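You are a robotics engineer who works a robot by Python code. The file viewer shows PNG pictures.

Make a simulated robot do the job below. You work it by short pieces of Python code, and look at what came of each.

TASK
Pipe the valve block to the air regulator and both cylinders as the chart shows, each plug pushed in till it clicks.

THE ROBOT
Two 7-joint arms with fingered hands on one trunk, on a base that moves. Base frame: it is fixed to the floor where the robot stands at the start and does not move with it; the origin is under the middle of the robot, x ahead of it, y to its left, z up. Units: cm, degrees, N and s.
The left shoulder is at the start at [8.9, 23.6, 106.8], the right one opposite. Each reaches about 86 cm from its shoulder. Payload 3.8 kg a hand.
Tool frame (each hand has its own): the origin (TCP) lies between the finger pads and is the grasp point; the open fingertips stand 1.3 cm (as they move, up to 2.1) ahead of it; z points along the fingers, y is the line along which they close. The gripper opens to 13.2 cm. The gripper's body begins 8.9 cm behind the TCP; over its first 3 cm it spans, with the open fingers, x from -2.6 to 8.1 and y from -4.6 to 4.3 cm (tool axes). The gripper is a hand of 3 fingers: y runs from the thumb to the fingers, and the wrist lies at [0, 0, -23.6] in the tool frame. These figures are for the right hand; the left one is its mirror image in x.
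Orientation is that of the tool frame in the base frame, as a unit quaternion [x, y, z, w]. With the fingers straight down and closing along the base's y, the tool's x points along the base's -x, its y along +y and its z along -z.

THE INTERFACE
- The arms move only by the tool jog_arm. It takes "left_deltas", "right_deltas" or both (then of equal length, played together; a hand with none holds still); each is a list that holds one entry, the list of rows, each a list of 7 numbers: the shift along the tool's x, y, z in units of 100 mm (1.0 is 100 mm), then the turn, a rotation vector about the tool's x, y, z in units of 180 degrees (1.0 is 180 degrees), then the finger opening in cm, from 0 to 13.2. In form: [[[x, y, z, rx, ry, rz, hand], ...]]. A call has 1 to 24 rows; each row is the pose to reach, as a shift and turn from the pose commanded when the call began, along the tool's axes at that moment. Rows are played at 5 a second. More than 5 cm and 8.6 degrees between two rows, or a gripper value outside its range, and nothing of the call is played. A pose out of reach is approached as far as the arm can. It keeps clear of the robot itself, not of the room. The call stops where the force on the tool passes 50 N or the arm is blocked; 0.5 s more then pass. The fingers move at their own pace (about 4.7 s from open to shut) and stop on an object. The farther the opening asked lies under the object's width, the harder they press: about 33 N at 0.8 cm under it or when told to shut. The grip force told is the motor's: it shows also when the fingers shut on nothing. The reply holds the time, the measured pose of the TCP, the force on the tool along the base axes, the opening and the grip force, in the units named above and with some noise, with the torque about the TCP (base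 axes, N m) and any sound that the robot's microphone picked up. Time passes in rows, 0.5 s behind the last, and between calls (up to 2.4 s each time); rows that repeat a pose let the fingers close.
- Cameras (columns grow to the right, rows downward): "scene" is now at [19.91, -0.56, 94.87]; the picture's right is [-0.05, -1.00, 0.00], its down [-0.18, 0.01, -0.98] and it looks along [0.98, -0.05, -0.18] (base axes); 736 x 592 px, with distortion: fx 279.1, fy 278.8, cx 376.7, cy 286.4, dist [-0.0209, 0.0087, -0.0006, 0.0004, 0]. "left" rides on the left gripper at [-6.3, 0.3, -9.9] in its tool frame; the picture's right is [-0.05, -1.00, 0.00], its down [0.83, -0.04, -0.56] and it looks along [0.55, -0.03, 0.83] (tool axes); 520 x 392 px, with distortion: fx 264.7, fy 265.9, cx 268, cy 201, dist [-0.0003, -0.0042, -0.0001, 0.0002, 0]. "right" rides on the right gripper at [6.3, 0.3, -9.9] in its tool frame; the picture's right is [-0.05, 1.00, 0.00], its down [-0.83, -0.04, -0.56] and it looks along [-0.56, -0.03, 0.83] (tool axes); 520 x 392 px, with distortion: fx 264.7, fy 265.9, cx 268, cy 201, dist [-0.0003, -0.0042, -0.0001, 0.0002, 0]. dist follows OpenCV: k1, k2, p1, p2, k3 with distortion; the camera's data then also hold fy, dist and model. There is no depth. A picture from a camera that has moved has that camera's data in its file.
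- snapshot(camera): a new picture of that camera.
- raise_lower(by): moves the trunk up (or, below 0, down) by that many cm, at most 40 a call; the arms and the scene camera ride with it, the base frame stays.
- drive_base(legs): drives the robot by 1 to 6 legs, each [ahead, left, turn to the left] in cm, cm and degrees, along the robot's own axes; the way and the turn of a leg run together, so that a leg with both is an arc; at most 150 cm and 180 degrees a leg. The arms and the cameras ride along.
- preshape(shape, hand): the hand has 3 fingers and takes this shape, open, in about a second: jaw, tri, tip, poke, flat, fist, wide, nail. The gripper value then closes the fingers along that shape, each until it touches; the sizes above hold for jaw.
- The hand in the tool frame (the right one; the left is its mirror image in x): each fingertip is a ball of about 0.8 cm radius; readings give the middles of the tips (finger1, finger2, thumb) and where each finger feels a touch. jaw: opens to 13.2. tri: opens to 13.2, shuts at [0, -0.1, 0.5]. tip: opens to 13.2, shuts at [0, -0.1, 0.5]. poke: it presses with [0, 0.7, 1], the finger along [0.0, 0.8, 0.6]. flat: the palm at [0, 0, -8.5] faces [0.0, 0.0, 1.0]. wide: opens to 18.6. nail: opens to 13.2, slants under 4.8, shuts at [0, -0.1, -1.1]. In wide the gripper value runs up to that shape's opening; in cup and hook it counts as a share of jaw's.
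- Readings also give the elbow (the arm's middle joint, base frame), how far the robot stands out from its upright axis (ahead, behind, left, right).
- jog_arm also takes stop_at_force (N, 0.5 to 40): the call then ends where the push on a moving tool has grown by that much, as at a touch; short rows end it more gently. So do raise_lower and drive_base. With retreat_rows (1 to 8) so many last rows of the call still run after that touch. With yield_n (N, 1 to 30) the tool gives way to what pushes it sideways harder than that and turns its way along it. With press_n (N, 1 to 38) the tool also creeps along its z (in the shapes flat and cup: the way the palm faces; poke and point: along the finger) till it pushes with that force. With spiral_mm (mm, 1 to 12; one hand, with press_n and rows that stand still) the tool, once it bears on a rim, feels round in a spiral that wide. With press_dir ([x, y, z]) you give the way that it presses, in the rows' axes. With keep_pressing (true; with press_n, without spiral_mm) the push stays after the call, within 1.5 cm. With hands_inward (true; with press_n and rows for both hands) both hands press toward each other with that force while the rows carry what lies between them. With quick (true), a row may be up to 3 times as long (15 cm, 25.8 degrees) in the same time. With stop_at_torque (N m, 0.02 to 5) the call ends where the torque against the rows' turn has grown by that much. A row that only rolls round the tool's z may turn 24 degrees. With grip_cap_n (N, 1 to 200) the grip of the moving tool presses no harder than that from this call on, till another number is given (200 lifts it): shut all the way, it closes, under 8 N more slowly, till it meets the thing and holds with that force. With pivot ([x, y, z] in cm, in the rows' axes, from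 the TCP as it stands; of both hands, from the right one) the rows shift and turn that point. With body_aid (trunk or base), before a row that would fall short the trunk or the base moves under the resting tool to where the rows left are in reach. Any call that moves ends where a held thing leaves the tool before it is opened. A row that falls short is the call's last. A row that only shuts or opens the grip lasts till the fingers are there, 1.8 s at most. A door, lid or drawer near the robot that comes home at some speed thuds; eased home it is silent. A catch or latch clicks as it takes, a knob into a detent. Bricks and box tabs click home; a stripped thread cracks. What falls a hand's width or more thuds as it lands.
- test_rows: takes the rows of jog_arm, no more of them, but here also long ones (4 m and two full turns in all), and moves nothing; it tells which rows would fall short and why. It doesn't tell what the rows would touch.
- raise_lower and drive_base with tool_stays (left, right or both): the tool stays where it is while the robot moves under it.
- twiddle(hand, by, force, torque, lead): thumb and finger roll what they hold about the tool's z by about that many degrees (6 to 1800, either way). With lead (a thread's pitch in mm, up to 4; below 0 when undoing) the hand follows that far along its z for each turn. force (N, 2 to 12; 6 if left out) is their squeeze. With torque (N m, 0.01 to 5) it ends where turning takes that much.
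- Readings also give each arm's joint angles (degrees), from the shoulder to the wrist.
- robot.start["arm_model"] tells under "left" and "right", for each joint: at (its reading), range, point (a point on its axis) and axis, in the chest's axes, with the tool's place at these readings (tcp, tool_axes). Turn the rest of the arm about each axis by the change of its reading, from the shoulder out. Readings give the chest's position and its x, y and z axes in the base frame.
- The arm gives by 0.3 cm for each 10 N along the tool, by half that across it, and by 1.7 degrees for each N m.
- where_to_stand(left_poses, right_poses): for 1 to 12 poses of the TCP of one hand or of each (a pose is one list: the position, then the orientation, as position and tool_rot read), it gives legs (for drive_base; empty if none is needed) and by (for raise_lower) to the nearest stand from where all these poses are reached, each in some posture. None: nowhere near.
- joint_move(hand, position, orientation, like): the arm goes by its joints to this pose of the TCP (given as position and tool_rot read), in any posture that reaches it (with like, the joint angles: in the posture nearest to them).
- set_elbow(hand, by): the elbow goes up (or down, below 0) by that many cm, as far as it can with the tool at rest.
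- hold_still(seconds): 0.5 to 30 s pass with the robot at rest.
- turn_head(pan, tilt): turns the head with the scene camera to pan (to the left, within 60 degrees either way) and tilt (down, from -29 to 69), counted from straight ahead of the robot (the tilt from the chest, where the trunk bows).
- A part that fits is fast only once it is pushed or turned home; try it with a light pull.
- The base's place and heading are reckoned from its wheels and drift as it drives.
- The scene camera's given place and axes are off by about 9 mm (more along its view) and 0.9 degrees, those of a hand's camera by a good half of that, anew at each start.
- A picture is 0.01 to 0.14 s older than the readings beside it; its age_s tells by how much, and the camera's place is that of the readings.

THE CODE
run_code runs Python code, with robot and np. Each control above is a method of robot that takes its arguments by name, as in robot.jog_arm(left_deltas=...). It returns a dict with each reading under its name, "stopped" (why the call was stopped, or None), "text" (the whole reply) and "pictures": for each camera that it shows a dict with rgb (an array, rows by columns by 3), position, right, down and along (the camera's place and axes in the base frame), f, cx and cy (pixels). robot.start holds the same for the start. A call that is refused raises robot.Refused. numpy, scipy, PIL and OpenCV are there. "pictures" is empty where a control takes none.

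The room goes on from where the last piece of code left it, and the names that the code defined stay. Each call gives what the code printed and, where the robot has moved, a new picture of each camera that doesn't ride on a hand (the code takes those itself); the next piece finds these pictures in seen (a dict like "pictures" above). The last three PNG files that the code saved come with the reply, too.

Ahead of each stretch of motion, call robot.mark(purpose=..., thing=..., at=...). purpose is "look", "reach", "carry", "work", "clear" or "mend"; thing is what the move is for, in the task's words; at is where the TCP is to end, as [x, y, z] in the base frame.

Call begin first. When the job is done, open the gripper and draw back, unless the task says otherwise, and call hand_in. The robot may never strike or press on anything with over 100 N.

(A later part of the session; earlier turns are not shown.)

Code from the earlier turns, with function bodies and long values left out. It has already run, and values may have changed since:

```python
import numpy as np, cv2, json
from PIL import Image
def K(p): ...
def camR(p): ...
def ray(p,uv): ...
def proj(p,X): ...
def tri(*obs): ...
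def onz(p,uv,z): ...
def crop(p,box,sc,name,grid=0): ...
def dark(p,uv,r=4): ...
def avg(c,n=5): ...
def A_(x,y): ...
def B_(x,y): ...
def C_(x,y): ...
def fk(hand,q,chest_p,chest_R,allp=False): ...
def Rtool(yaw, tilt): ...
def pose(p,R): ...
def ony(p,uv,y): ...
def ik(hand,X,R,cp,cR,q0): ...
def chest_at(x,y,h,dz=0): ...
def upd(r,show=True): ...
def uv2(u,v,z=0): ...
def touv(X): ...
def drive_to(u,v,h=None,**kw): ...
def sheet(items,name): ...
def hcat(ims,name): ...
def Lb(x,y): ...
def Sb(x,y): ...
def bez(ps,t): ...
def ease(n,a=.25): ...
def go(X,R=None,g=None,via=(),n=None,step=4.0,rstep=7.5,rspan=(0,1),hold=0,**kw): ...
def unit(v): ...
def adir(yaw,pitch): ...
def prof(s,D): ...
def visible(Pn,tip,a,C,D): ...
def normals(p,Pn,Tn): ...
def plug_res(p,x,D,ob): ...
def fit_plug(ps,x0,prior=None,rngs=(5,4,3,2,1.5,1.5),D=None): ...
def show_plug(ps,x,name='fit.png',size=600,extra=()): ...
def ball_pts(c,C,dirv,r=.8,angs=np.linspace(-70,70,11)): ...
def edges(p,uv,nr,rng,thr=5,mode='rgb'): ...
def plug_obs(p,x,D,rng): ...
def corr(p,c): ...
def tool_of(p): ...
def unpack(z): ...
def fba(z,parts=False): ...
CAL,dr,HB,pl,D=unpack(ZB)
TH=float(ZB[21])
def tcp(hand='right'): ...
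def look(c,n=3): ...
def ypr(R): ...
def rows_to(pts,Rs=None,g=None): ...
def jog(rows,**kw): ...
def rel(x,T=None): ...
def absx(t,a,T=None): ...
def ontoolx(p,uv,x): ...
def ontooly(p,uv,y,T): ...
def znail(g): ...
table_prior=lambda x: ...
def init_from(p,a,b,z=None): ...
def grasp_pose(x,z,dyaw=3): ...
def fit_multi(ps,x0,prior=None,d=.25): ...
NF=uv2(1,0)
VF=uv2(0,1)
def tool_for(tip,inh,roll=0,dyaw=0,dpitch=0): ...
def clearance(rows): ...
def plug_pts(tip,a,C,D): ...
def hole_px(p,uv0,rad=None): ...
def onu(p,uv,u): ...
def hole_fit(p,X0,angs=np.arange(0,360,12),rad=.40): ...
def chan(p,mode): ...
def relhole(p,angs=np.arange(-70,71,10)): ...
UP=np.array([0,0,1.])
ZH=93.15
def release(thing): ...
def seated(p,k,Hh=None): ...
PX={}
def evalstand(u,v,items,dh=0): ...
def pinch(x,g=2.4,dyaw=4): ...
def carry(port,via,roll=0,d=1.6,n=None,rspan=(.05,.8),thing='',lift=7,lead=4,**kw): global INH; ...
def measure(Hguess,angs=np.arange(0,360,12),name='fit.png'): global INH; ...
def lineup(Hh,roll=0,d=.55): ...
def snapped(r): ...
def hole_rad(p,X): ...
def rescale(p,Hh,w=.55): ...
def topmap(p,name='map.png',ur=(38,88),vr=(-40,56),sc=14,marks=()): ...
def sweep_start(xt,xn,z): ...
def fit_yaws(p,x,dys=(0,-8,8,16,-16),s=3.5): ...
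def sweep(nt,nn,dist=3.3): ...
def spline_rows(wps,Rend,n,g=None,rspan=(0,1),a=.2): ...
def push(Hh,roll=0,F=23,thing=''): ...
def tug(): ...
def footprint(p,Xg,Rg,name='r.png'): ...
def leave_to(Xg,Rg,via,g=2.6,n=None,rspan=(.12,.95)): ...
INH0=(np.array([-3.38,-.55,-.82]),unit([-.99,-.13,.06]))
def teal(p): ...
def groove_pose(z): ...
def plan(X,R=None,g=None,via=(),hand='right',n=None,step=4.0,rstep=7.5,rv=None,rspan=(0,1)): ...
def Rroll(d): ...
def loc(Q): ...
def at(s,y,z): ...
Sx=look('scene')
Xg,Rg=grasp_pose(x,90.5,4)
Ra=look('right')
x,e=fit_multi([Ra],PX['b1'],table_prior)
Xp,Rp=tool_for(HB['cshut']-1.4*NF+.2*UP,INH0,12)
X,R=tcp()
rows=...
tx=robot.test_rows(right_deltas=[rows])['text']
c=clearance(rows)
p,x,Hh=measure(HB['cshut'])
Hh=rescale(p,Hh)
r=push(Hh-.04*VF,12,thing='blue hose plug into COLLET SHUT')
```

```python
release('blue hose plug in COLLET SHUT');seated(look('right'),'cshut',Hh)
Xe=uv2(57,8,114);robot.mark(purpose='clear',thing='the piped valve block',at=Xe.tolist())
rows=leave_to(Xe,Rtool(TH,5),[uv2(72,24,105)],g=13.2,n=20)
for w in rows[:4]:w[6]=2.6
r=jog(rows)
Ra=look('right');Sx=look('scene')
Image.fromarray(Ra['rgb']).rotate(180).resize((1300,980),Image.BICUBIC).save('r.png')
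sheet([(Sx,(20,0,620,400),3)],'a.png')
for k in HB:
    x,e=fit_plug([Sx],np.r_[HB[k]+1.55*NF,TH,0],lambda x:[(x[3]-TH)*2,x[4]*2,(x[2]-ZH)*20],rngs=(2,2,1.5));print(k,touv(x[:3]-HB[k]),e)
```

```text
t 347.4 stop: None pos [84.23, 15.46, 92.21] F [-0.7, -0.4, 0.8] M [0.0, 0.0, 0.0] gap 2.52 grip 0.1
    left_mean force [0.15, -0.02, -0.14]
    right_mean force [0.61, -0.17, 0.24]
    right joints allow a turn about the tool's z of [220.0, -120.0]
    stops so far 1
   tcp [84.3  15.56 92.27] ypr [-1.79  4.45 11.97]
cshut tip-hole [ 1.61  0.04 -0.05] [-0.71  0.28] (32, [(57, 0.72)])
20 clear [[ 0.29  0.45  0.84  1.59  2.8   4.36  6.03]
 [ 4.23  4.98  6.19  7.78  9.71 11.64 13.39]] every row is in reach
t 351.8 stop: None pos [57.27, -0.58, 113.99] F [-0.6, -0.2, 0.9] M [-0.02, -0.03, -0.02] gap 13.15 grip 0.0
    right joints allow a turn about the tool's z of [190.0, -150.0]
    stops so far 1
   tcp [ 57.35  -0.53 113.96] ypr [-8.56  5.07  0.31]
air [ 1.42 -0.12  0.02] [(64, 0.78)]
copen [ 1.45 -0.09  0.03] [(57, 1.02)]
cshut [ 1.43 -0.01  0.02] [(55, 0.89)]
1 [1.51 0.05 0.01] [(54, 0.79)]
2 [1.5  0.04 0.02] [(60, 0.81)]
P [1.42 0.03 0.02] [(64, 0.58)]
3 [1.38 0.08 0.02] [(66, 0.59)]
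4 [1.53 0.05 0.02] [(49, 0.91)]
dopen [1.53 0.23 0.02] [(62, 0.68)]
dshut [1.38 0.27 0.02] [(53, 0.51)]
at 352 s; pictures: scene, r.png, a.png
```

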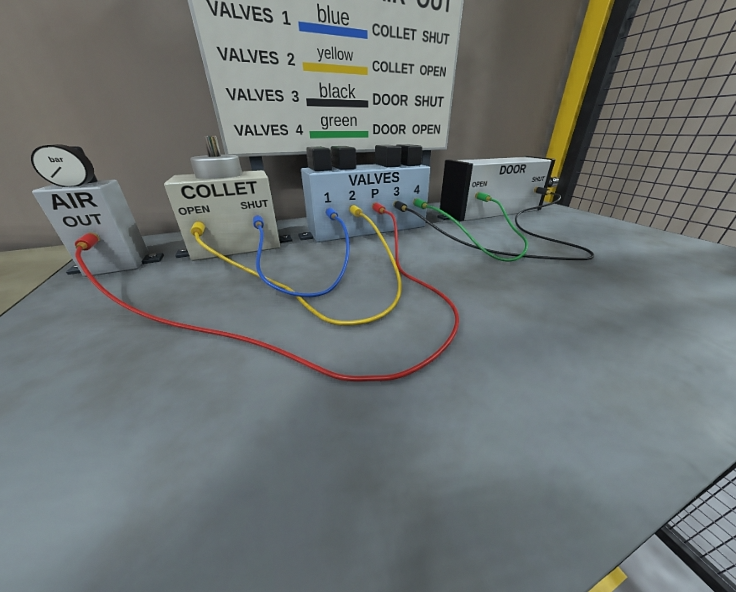

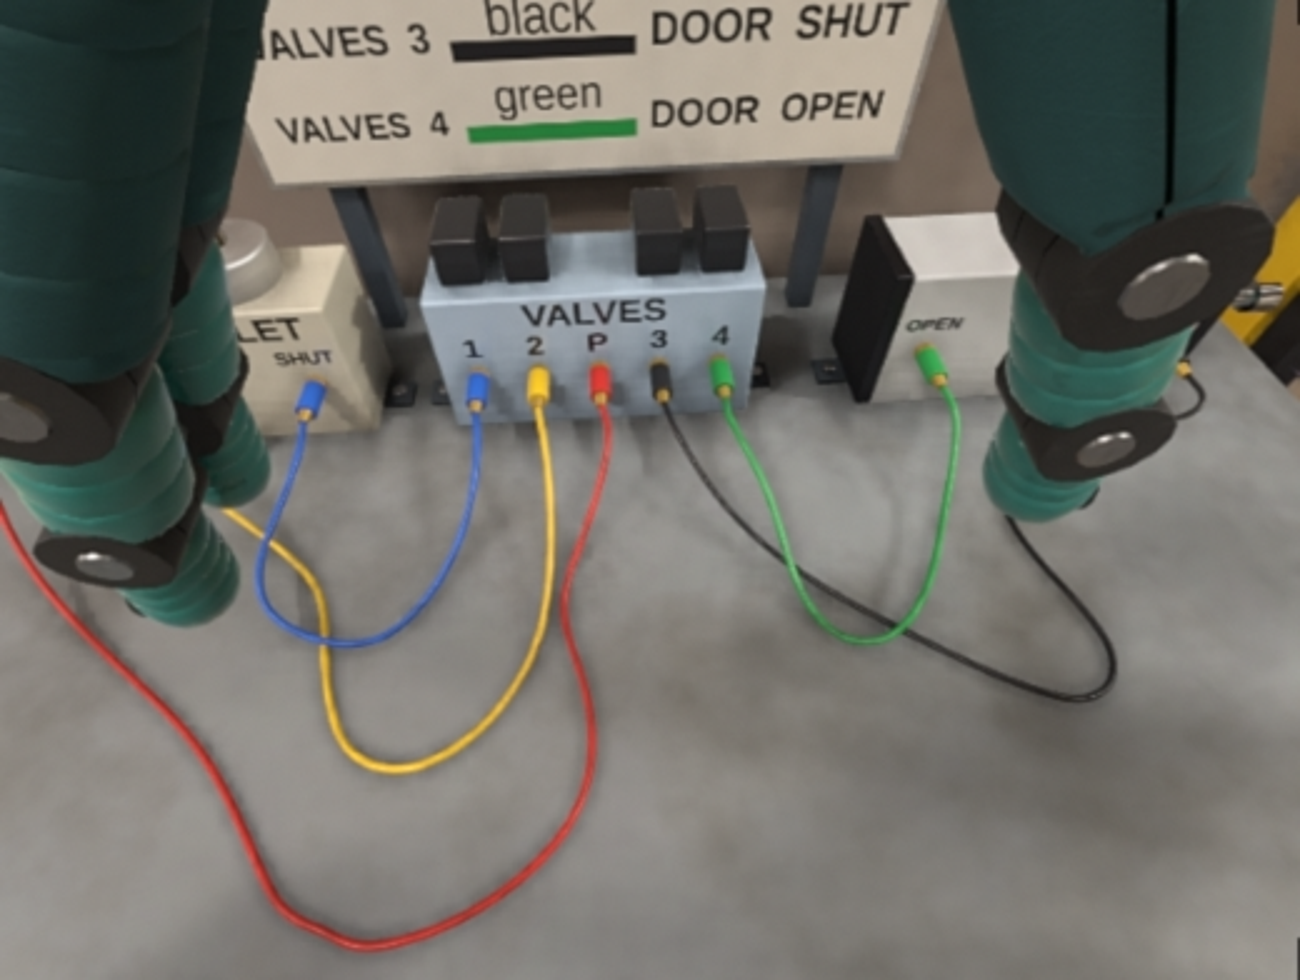

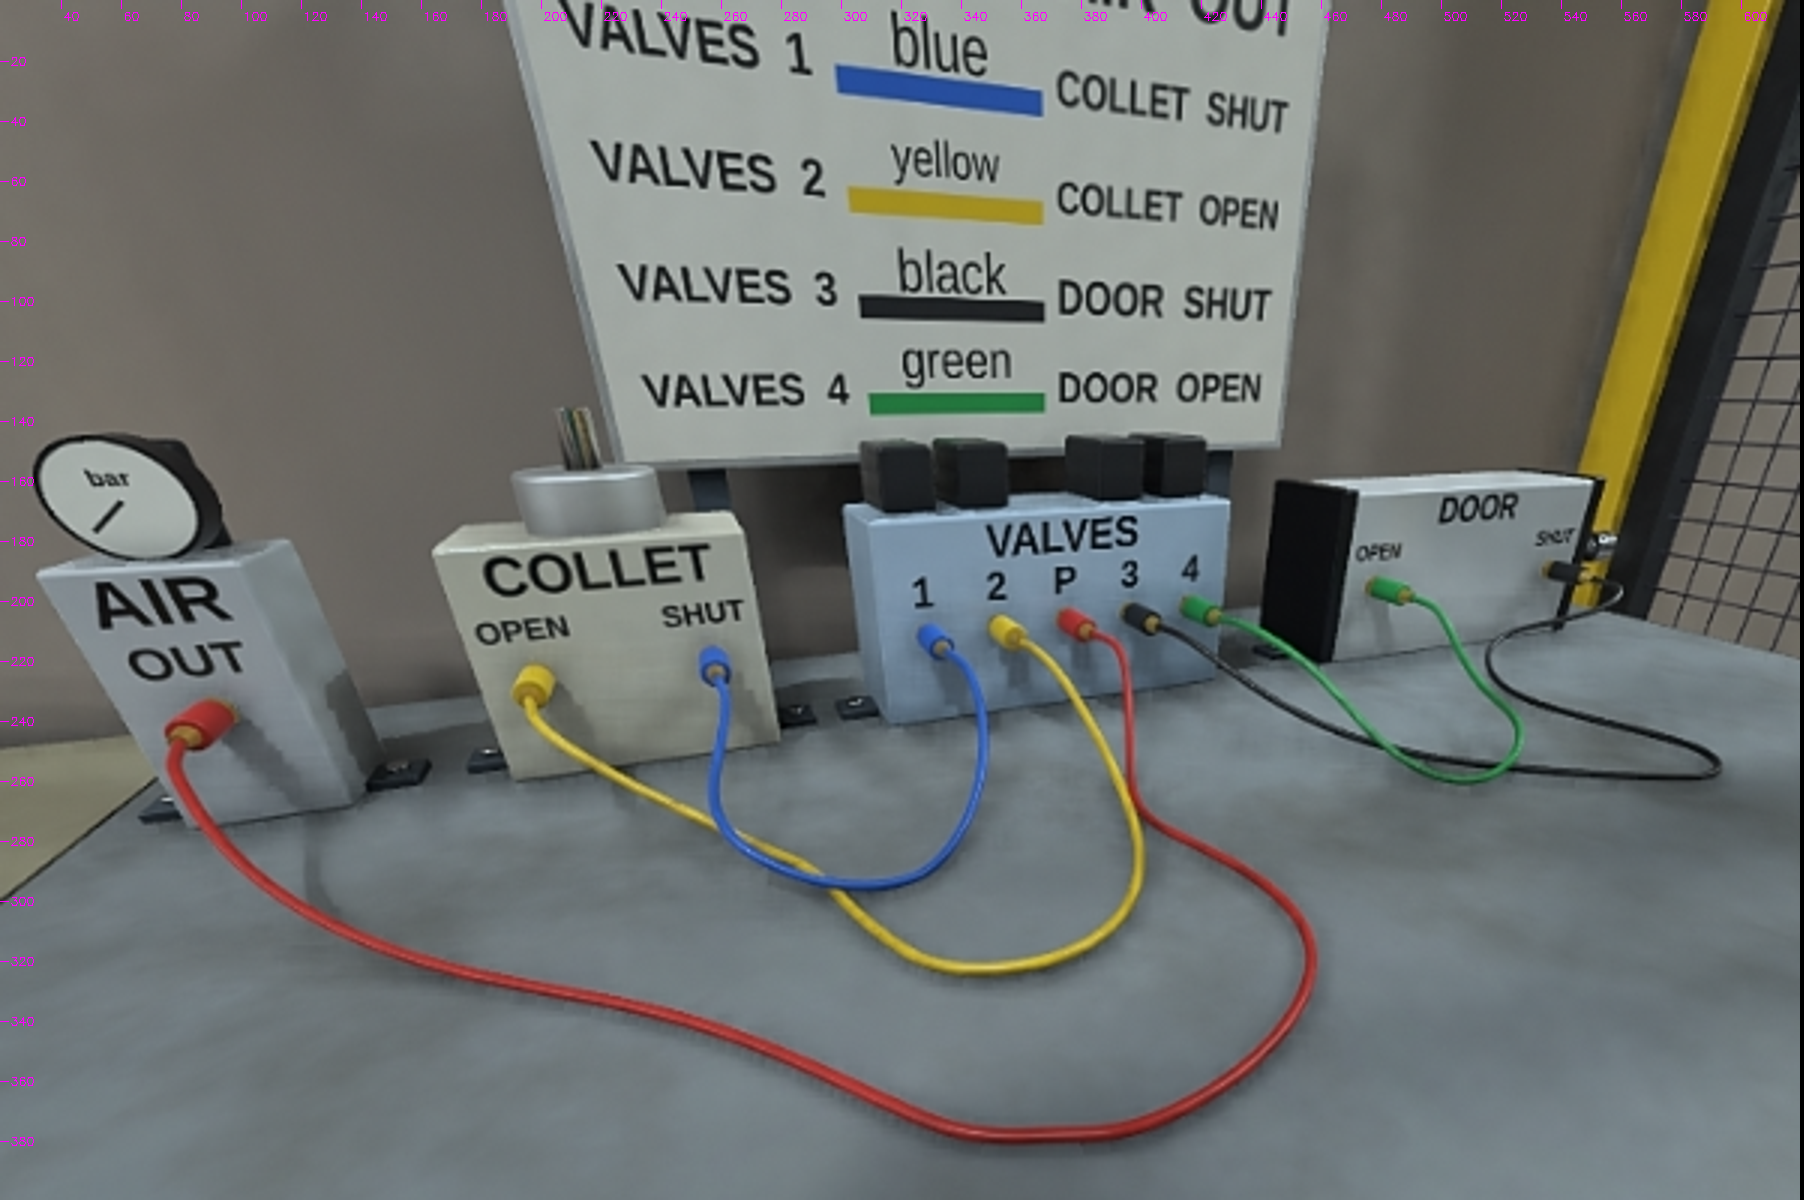

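Request:
hand_in()

```text
Handed in.
```

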